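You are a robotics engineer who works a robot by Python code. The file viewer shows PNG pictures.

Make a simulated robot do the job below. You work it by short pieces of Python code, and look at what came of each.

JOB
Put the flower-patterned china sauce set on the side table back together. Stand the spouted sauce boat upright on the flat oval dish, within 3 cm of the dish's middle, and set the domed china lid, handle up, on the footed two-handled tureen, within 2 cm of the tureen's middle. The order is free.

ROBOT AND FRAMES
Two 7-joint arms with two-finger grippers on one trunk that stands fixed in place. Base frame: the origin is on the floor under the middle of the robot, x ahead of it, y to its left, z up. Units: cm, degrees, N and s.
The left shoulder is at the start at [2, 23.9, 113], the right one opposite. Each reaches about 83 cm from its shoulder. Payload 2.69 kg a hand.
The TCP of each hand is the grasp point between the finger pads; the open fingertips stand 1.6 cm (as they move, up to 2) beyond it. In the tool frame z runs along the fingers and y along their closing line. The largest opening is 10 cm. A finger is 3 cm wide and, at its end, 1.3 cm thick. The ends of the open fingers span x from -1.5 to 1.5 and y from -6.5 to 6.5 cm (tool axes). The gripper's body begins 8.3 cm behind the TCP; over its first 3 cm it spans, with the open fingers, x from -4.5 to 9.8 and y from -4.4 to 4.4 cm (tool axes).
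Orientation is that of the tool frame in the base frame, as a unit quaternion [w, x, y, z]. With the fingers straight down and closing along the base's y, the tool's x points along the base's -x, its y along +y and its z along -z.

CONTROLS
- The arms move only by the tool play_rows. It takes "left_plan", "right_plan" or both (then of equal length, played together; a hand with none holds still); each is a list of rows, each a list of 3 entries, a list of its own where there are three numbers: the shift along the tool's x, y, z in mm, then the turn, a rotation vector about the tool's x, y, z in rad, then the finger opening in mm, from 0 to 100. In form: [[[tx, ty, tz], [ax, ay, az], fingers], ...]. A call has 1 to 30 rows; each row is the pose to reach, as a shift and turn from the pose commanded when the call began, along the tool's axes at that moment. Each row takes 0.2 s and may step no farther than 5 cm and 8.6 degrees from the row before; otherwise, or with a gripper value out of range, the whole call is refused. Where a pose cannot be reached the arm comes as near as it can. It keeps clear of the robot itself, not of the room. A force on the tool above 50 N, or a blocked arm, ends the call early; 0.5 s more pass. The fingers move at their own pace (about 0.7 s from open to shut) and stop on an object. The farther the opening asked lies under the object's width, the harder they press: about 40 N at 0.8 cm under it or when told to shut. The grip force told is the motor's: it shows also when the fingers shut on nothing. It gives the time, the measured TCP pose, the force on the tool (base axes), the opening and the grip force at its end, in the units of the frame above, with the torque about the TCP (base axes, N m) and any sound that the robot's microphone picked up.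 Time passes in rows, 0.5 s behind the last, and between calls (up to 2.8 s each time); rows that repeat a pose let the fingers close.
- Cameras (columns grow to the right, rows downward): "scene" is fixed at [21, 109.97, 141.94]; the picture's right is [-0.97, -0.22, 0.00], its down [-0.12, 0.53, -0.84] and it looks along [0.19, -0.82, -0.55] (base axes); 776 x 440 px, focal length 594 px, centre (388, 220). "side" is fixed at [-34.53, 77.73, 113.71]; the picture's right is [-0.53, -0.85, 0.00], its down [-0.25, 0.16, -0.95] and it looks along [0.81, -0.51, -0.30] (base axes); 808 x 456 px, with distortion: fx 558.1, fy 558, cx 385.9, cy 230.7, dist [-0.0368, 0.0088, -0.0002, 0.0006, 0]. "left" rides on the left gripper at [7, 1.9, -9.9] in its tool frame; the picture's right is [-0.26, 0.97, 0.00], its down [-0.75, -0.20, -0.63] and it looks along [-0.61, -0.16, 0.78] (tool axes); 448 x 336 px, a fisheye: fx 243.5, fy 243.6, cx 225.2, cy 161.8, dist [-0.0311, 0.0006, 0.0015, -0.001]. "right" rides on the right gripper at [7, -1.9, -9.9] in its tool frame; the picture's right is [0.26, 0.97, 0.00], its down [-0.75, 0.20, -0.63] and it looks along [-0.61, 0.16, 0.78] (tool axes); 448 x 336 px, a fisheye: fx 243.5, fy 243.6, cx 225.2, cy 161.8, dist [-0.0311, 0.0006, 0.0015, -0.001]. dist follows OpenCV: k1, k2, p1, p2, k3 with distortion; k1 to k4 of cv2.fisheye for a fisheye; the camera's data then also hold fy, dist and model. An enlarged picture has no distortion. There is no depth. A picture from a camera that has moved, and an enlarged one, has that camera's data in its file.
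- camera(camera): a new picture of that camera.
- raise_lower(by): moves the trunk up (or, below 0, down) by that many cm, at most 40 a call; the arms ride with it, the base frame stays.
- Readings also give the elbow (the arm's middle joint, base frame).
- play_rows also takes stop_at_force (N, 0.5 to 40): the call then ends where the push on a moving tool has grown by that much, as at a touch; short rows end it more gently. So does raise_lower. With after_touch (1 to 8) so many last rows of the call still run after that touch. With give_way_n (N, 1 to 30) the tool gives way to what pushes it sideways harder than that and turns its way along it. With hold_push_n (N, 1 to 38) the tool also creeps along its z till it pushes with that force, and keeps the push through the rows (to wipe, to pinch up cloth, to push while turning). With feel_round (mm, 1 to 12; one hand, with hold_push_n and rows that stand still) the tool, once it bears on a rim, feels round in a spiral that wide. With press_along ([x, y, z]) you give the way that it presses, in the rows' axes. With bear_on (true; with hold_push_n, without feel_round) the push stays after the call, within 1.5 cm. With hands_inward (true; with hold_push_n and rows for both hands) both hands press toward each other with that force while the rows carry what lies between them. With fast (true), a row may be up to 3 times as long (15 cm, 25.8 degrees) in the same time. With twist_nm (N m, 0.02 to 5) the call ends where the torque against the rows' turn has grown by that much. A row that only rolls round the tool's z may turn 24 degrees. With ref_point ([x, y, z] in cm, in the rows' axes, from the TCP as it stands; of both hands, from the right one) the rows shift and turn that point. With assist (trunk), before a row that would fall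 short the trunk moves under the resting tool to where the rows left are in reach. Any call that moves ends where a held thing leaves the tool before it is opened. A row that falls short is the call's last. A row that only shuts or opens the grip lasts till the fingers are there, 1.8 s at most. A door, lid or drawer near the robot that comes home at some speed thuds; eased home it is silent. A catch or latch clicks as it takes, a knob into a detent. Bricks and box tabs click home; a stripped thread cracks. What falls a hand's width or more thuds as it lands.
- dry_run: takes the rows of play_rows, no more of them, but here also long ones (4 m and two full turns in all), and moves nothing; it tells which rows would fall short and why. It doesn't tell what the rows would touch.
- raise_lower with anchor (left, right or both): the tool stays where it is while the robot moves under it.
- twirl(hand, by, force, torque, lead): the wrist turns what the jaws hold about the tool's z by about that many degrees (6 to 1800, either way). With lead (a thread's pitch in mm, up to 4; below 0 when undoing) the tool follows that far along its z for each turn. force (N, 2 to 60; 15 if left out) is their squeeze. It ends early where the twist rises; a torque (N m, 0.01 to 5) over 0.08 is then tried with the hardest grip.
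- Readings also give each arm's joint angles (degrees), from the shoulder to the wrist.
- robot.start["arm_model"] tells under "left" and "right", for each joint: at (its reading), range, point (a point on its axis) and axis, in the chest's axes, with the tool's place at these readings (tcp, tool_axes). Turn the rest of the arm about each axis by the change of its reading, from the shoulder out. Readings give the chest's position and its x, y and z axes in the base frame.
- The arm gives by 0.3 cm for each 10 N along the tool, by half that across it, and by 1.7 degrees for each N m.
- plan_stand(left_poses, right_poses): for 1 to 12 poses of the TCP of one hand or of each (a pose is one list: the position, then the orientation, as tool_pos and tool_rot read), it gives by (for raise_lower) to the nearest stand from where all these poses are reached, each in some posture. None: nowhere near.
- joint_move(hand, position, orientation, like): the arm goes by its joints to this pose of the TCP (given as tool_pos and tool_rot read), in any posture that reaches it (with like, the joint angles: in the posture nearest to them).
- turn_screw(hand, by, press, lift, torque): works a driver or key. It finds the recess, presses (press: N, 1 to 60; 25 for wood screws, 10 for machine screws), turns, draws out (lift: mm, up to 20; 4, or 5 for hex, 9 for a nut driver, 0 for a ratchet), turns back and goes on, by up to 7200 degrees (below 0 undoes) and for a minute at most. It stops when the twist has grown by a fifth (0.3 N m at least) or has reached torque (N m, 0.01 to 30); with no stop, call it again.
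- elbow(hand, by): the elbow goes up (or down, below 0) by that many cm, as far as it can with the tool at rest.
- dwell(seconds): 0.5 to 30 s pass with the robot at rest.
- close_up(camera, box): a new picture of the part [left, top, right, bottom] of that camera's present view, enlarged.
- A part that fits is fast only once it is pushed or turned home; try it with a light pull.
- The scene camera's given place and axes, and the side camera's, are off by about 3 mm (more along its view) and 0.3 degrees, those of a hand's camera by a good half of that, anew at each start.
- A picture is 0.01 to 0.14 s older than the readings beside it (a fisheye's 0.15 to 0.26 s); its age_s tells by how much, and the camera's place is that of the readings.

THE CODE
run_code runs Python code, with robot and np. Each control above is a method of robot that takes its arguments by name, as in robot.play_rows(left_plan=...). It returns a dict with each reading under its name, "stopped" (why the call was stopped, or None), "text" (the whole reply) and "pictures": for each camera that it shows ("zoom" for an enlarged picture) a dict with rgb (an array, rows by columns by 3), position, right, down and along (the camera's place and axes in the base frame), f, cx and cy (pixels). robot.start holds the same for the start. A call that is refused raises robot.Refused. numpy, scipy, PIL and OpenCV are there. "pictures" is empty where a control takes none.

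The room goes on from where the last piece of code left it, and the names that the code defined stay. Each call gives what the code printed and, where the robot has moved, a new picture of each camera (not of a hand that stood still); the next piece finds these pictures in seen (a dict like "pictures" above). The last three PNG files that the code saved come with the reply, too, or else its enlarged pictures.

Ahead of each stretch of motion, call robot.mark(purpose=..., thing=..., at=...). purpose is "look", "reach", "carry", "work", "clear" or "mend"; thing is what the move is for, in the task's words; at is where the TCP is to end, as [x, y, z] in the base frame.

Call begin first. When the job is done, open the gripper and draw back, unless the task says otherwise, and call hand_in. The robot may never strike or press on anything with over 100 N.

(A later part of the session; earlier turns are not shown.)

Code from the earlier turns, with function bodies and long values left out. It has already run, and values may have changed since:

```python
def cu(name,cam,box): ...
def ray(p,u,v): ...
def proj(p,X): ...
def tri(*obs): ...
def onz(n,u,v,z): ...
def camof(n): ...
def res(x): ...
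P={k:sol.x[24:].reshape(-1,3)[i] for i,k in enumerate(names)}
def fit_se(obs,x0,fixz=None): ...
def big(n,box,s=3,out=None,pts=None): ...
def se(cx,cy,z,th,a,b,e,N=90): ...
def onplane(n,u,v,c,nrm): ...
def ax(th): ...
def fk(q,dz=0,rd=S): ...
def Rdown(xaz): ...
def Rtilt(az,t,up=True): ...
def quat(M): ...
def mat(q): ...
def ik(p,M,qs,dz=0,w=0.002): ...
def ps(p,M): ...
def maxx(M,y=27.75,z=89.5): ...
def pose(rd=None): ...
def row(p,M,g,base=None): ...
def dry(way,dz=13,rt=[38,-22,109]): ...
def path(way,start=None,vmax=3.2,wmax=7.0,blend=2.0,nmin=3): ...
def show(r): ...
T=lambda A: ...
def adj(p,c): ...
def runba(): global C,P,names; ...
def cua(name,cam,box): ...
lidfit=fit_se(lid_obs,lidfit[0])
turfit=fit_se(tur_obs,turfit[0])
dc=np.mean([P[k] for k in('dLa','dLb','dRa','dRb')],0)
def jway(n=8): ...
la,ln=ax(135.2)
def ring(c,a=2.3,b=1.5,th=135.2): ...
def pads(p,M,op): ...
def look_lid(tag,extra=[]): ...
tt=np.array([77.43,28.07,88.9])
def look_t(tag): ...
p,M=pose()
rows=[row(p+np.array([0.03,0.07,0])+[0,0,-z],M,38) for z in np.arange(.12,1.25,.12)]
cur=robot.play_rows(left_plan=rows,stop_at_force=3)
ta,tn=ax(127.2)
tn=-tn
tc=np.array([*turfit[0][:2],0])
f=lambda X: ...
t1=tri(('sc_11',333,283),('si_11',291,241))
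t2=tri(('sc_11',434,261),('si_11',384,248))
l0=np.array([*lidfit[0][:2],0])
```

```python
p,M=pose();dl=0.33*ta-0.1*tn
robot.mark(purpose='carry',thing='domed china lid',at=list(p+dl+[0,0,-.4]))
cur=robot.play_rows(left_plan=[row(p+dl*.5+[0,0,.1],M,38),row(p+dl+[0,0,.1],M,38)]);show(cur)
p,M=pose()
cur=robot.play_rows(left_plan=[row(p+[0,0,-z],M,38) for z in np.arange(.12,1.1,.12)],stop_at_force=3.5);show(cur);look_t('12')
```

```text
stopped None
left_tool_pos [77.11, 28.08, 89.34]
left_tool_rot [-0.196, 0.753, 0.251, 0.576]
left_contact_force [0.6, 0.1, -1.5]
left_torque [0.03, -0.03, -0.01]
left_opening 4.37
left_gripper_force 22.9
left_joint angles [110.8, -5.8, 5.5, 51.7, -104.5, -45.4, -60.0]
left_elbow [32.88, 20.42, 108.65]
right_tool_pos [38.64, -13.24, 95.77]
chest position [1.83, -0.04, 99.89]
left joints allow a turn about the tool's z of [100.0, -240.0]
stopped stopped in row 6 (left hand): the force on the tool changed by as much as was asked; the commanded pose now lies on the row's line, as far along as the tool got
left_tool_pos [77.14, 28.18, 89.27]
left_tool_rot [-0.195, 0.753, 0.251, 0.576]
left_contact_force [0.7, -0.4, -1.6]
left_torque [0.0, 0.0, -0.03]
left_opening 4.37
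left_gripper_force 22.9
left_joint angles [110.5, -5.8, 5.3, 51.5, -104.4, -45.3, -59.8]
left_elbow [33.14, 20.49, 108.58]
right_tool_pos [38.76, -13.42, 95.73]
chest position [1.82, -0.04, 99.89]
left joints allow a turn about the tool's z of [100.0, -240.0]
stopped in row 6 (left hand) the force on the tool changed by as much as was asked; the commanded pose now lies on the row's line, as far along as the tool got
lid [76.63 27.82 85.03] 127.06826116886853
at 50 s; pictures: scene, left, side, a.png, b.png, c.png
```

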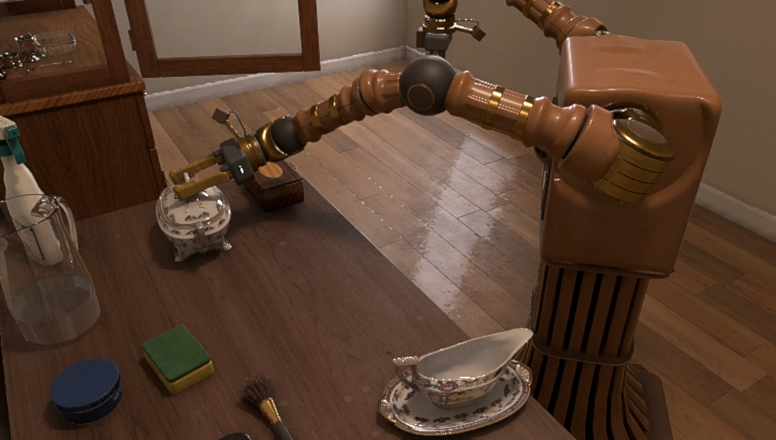

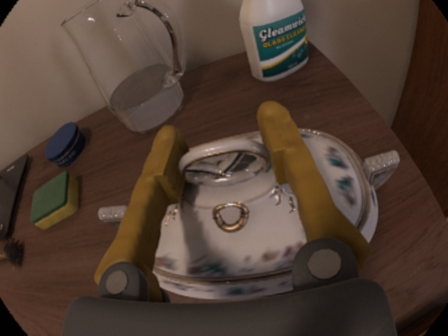

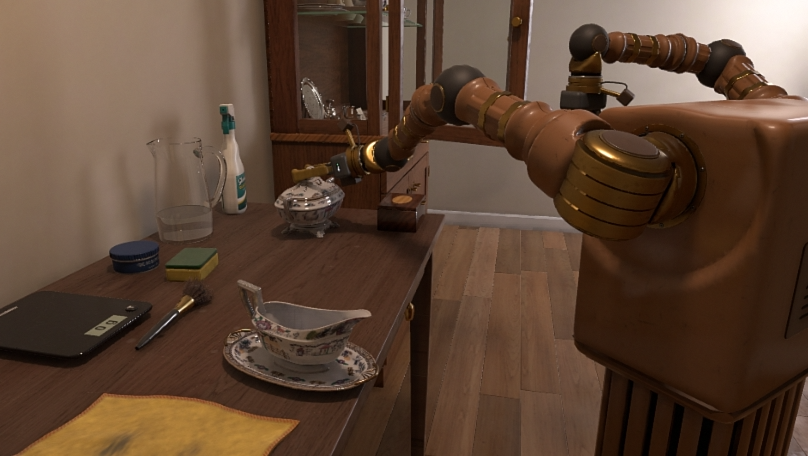

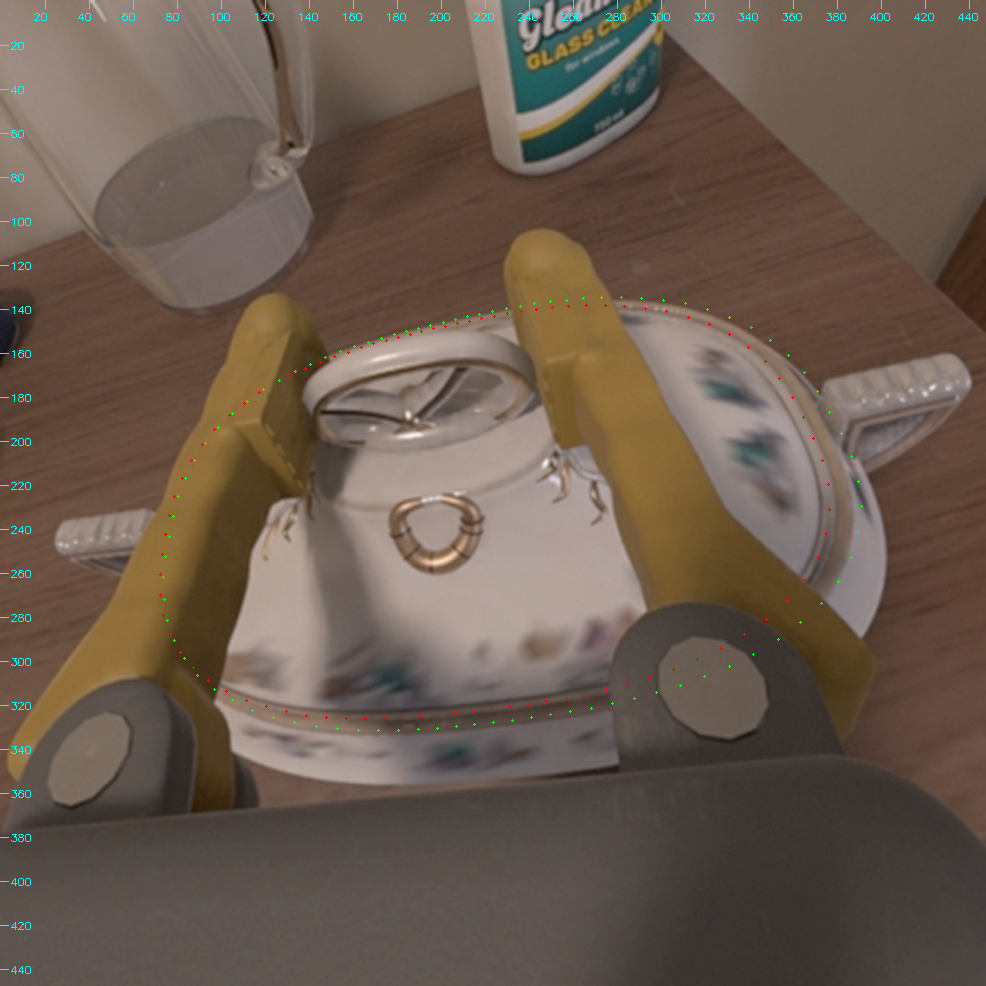

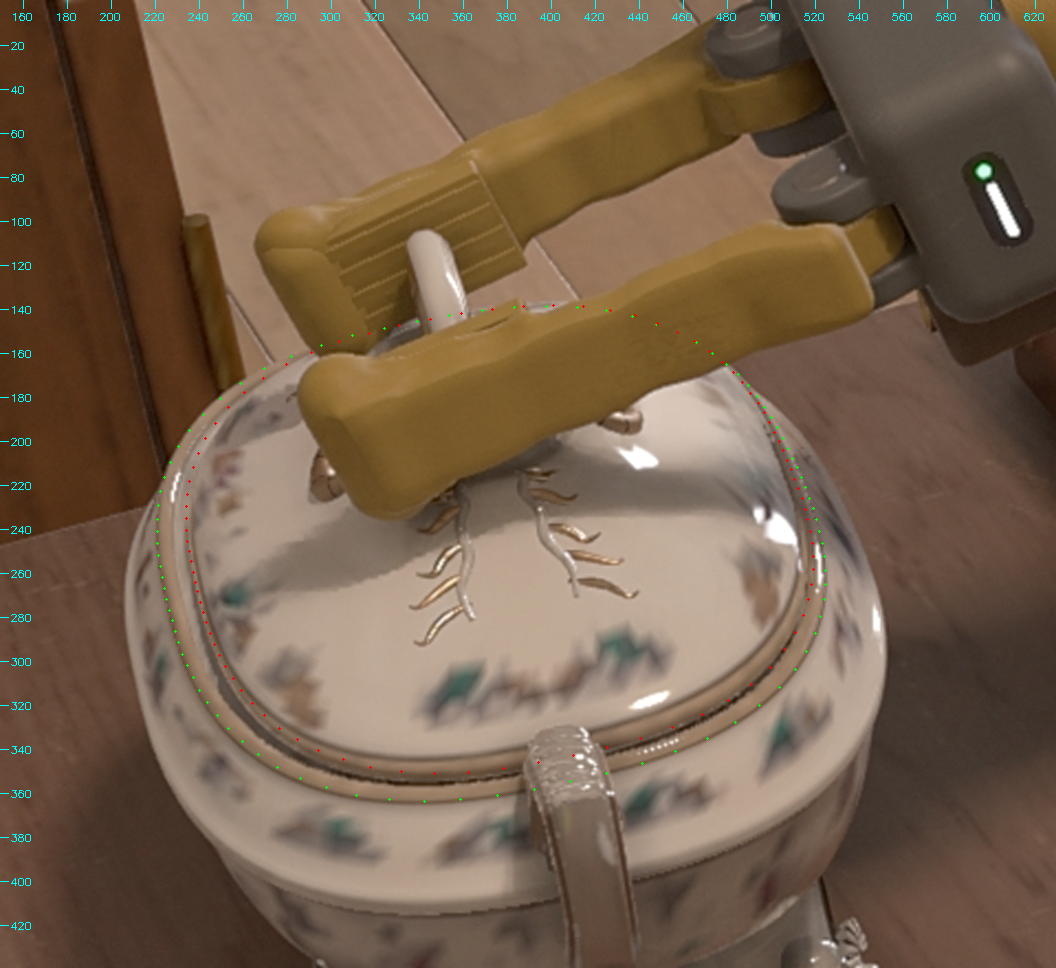

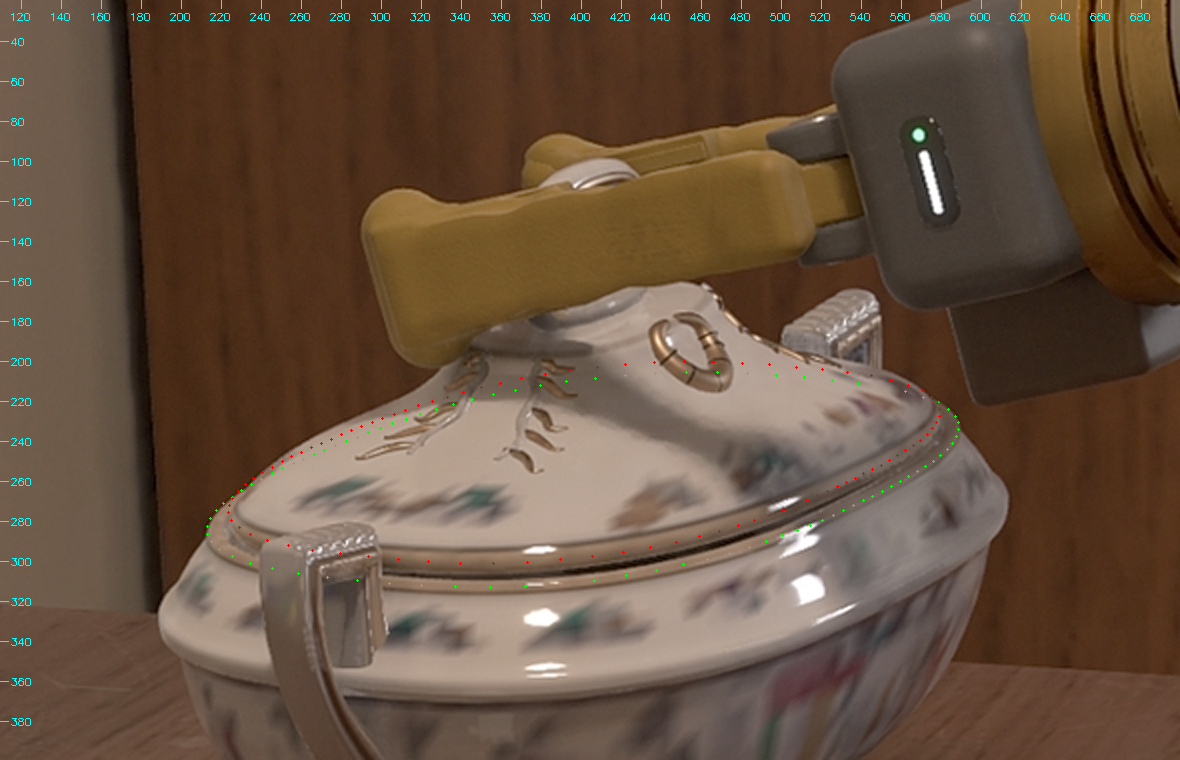

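```python
t1=tri(('sc_12',339,291),('si_12',288,248));t2=tri(('sc_12',439,269),('si_12',380,255));print(f(t1[0]),f(t2[0]))
p,M=pose();dl=-0.14*ta+0.11*tn
robot.mark(purpose='carry',thing='domed china lid',at=list(p+dl+[0,0,-.3]))
cur=robot.play_rows(left_plan=[row(p+dl+[0,0,-z],M,38) for z in np.arange(0,.85,.1)],stop_at_force=5);show(cur);look_t('13')
```

```text
[ 5.32  1.8  85.97] [ 5.38 -1.9  86.05]
stopped stopped in row 6 (left hand): the force on the tool changed by as much as was asked; the commanded pose now lies on the row's line, as far along as the tool got
left_tool_pos [77.33, 28.12, 89.09]
left_tool_rot [-0.197, 0.752, 0.25, 0.577]
left_contact_force [0.0, 0.2, 1.1]
left_torque [0.11, 0.0, 0.05]
left_opening 4.37
left_gripper_force 22.9
left_joint angles [109.8, -6.0, 5.1, 50.4, -104.0, -45.4, -60.5]
left_elbow [33.3, 20.53, 108.46]
right_tool_pos [38.67, -13.32, 95.51]
chest position [1.8, -0.06, 99.89]
left joints allow a turn about the tool's z of [100.0, -240.0]
stopped in row 6 (left hand) the force on the tool changed by as much as was asked; the commanded pose now lies on the row's line, as far along as the tool got
lid [76.82 27.78 84.85] 127.12184334899287
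at 52 s; pictures: scene, side, a.png, b.png, c.png
```

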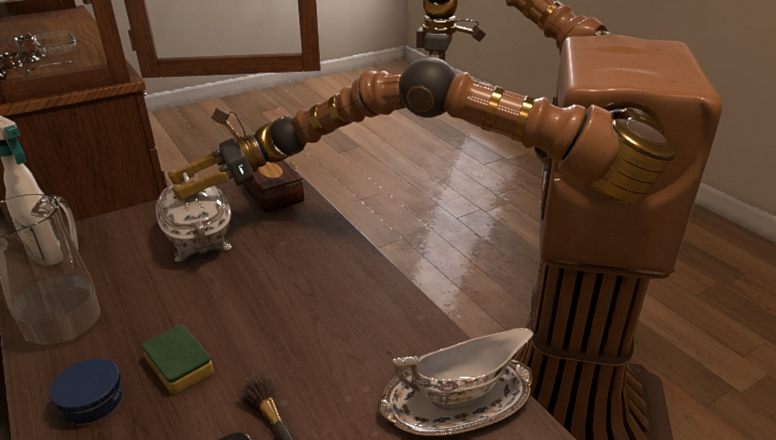

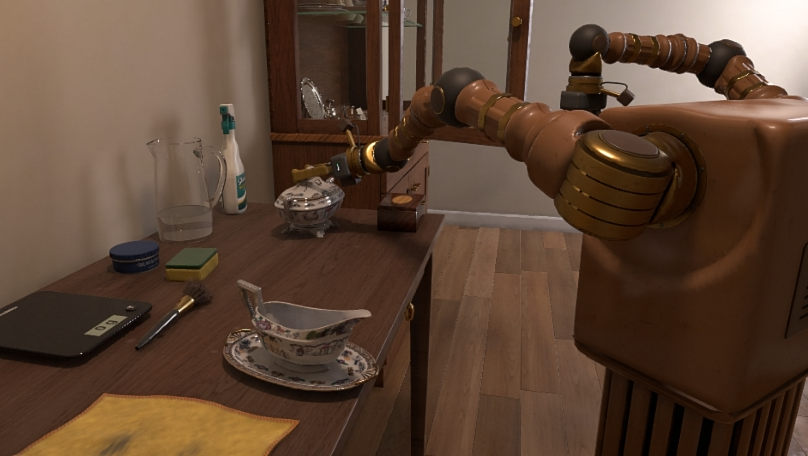

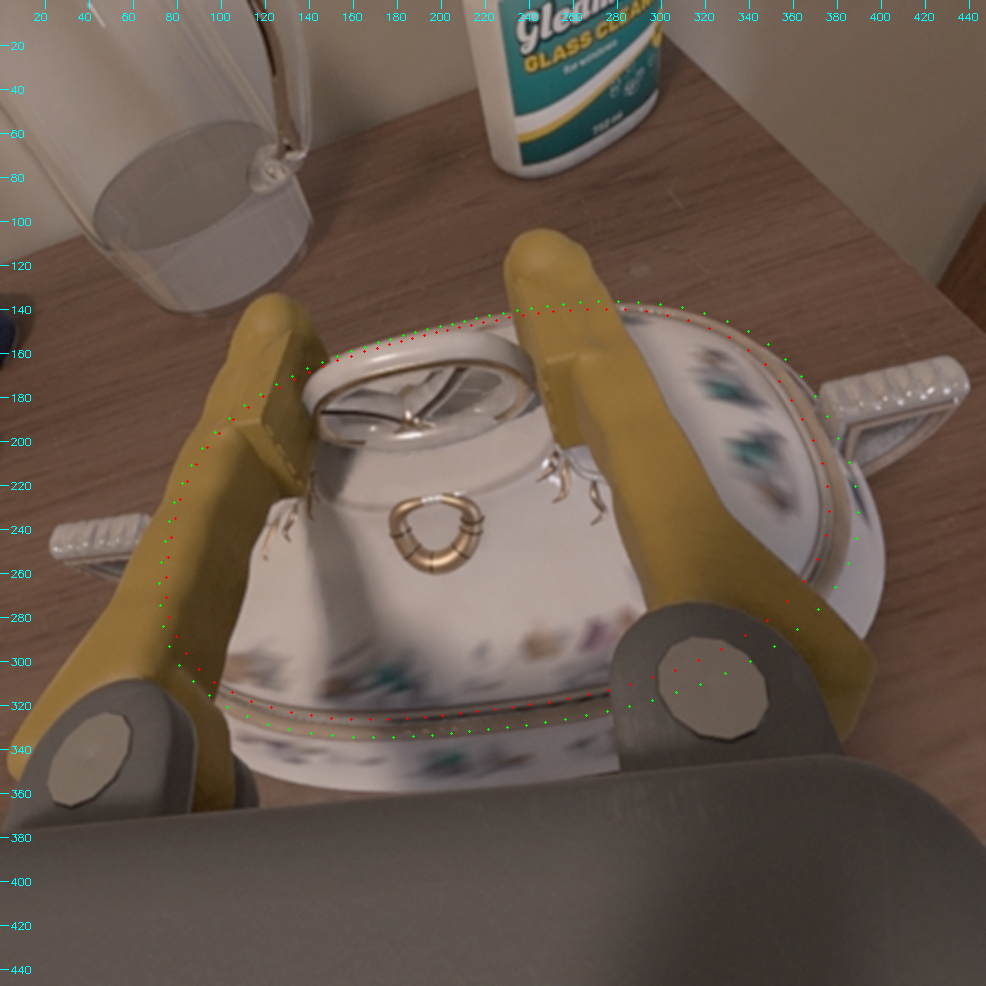

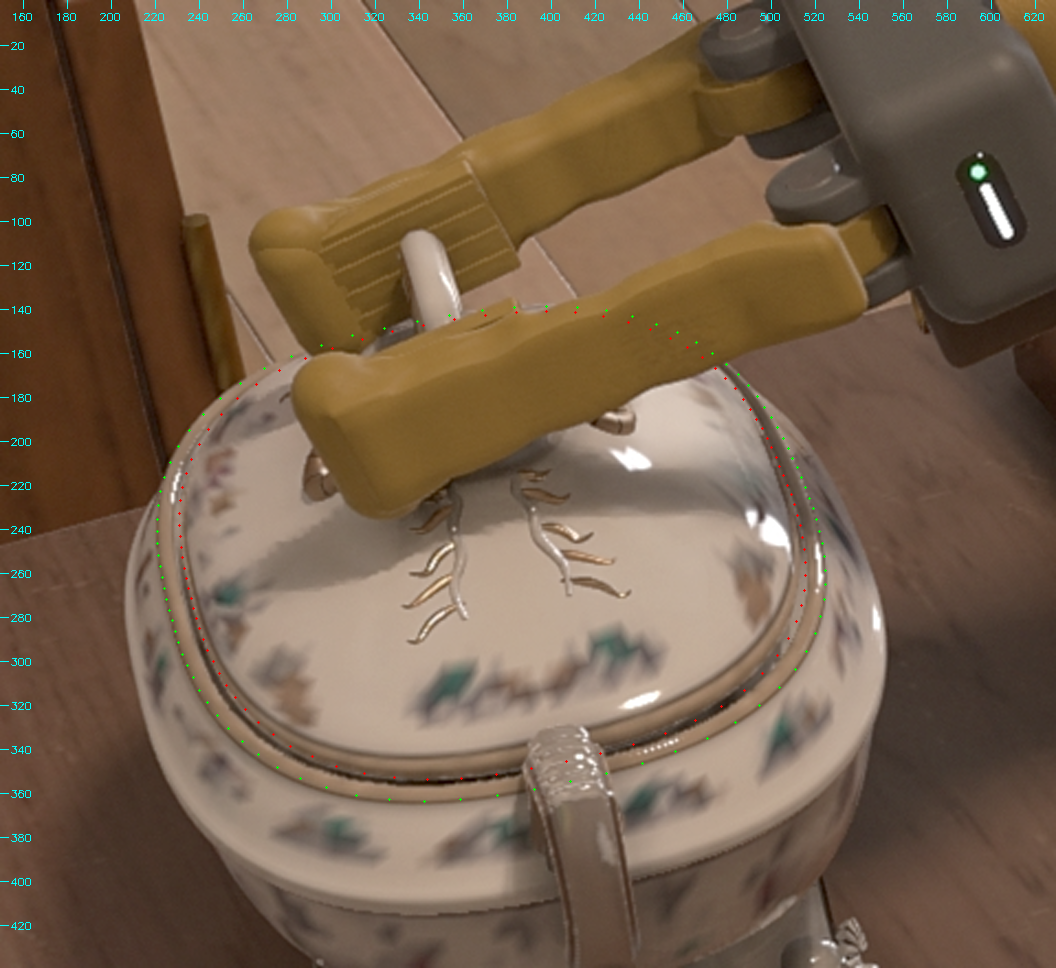

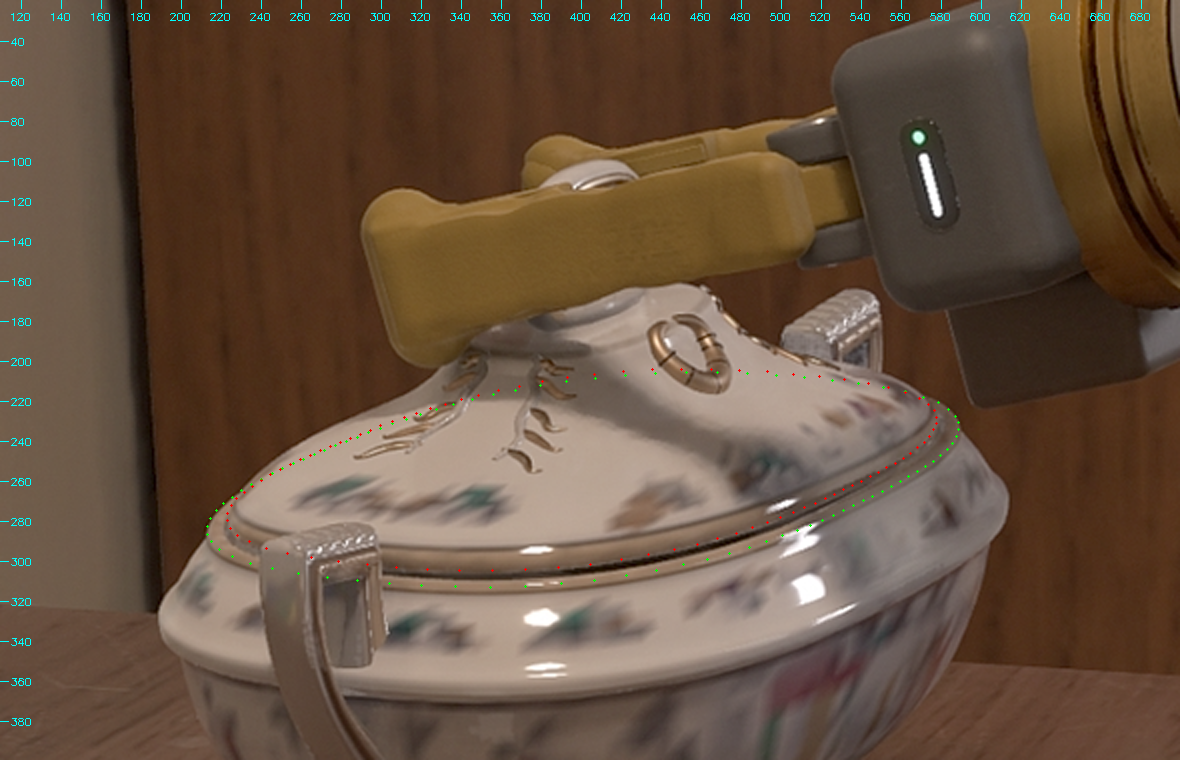

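```python
p,M=pose()
end=p+np.array([-13,-3,8.5])
robot.mark(purpose='clear',thing='domed china lid',at=list(end))
L=[(p,M,50),(p,M,68)]+path([(p+np.array([-1.2,-0.9,3.5]),M,72),(end,M,80)],start=(p,M,68),vmax=2.2,blend=1.0)
rows=[row(*w) for w in L];d=robot.dry_run(left_plan=rows)['text'];print(d)
if d.startswith('every'):
    cur=robot.play_rows(left_plan=rows);show(cur)
    cua('sc_14','scene',[145,150,245,245]);cua('si_14','side',[265,150,355,225]);cua('l14','left',[180,20,380,200])
```

```text
every row is in reach
stopped None
left_tool_pos [64.43, 25.15, 97.63]
left_tool_rot [-0.192, 0.754, 0.249, 0.576]
left_contact_force [-0.3, 0.0, -0.2]
left_torque [0.01, -0.03, 0.01]
left_opening 7.83
left_gripper_force 0.0
left_joint angles [141.2, -10.8, 7.9, 95.4, -108.6, -49.7, -41.5]
left_elbow [24.31, 17.23, 122.69]
right_tool_pos [38.62, -13.3, 95.52]
chest position [1.8, -0.05, 99.88]
left joints allow a turn about the tool's z of [60.0, -260.0]
at 55 s; pictures: scene, left, side, 234_zoom.png, 235_zoom.png, 236_zoom.png
```

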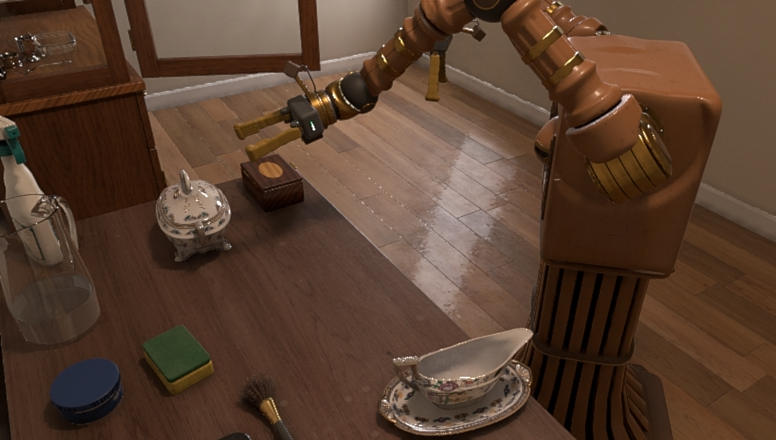

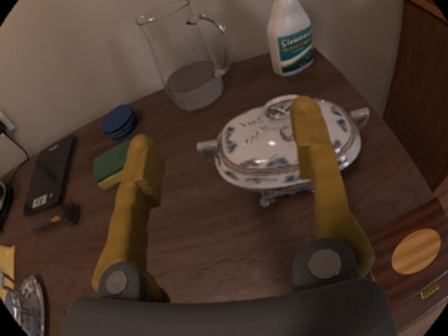

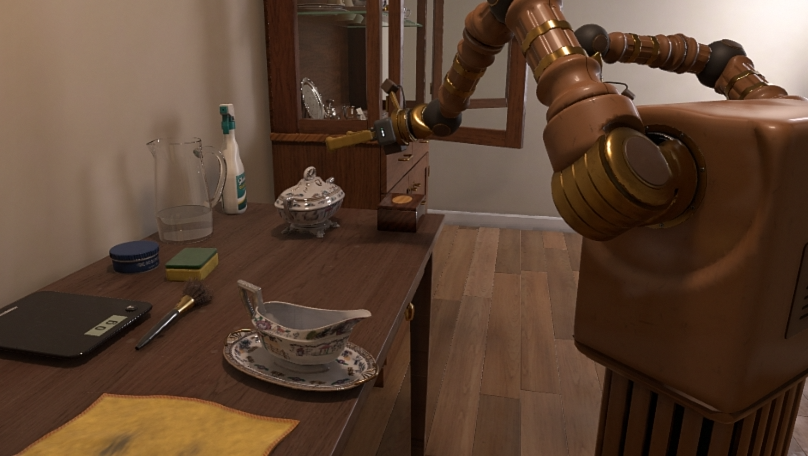

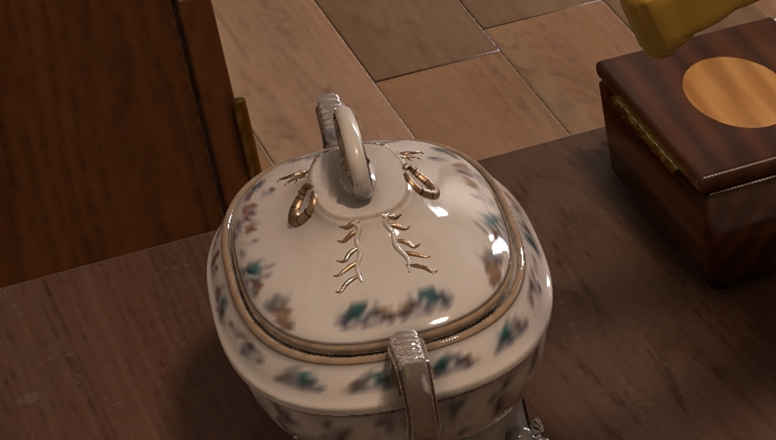

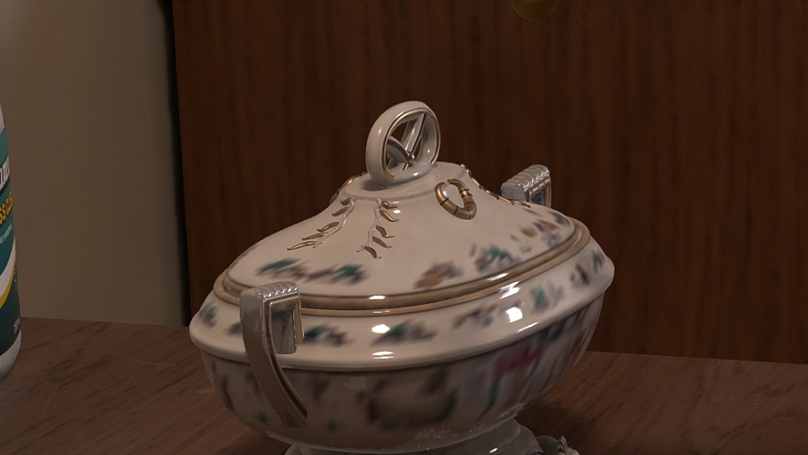

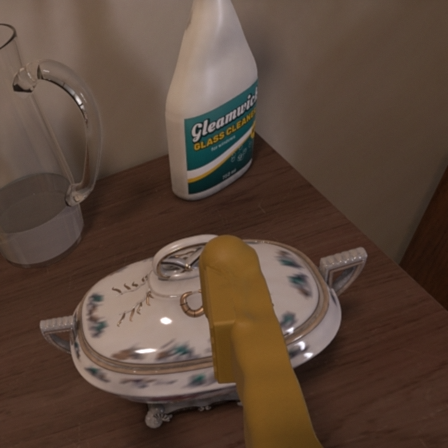

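```python
t1=tri(('sc_14',336,292),('si_14',288,249));t2=tri(('sc_14',437,271),('si_14',380,257));print('lid offset',(f(t1[0])+f(t2[0]))[:2]/2-[5.3,-0.05])
cua('si_d','side',[215,280,390,400]);cua('sc_d','scene',[370,320,540,440])
sp=tri(('sc_d',670,43),('si_d',661,124));he=tri(('sc_d',163,148),('si_d',163,5));print(sp,he,'boat offset',((sp[0]+he[0])/2-dc)[:2])
```

```text
lid offset [-0.08  0.09]
(array([15.23, 48.59, 85.59]), array([0.06, 0.06])) (array([32.16, 58.27, 85.76]), array([0.13, 0.13])) boat offset [-0.39 -0.58]
at 55 s; pictures: 238_zoom.png, 239_zoom.png
```

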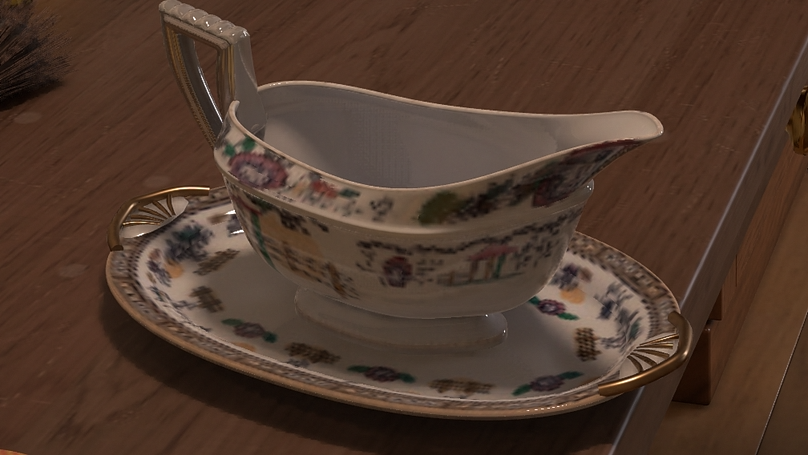

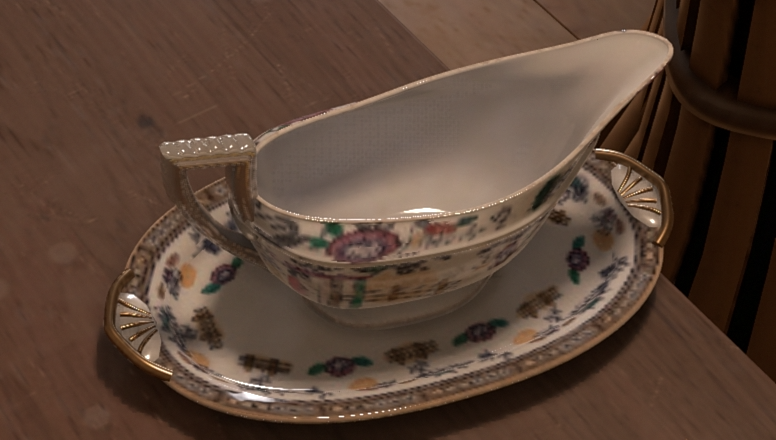

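Request:
hand_in()

```text
Handed in.
```

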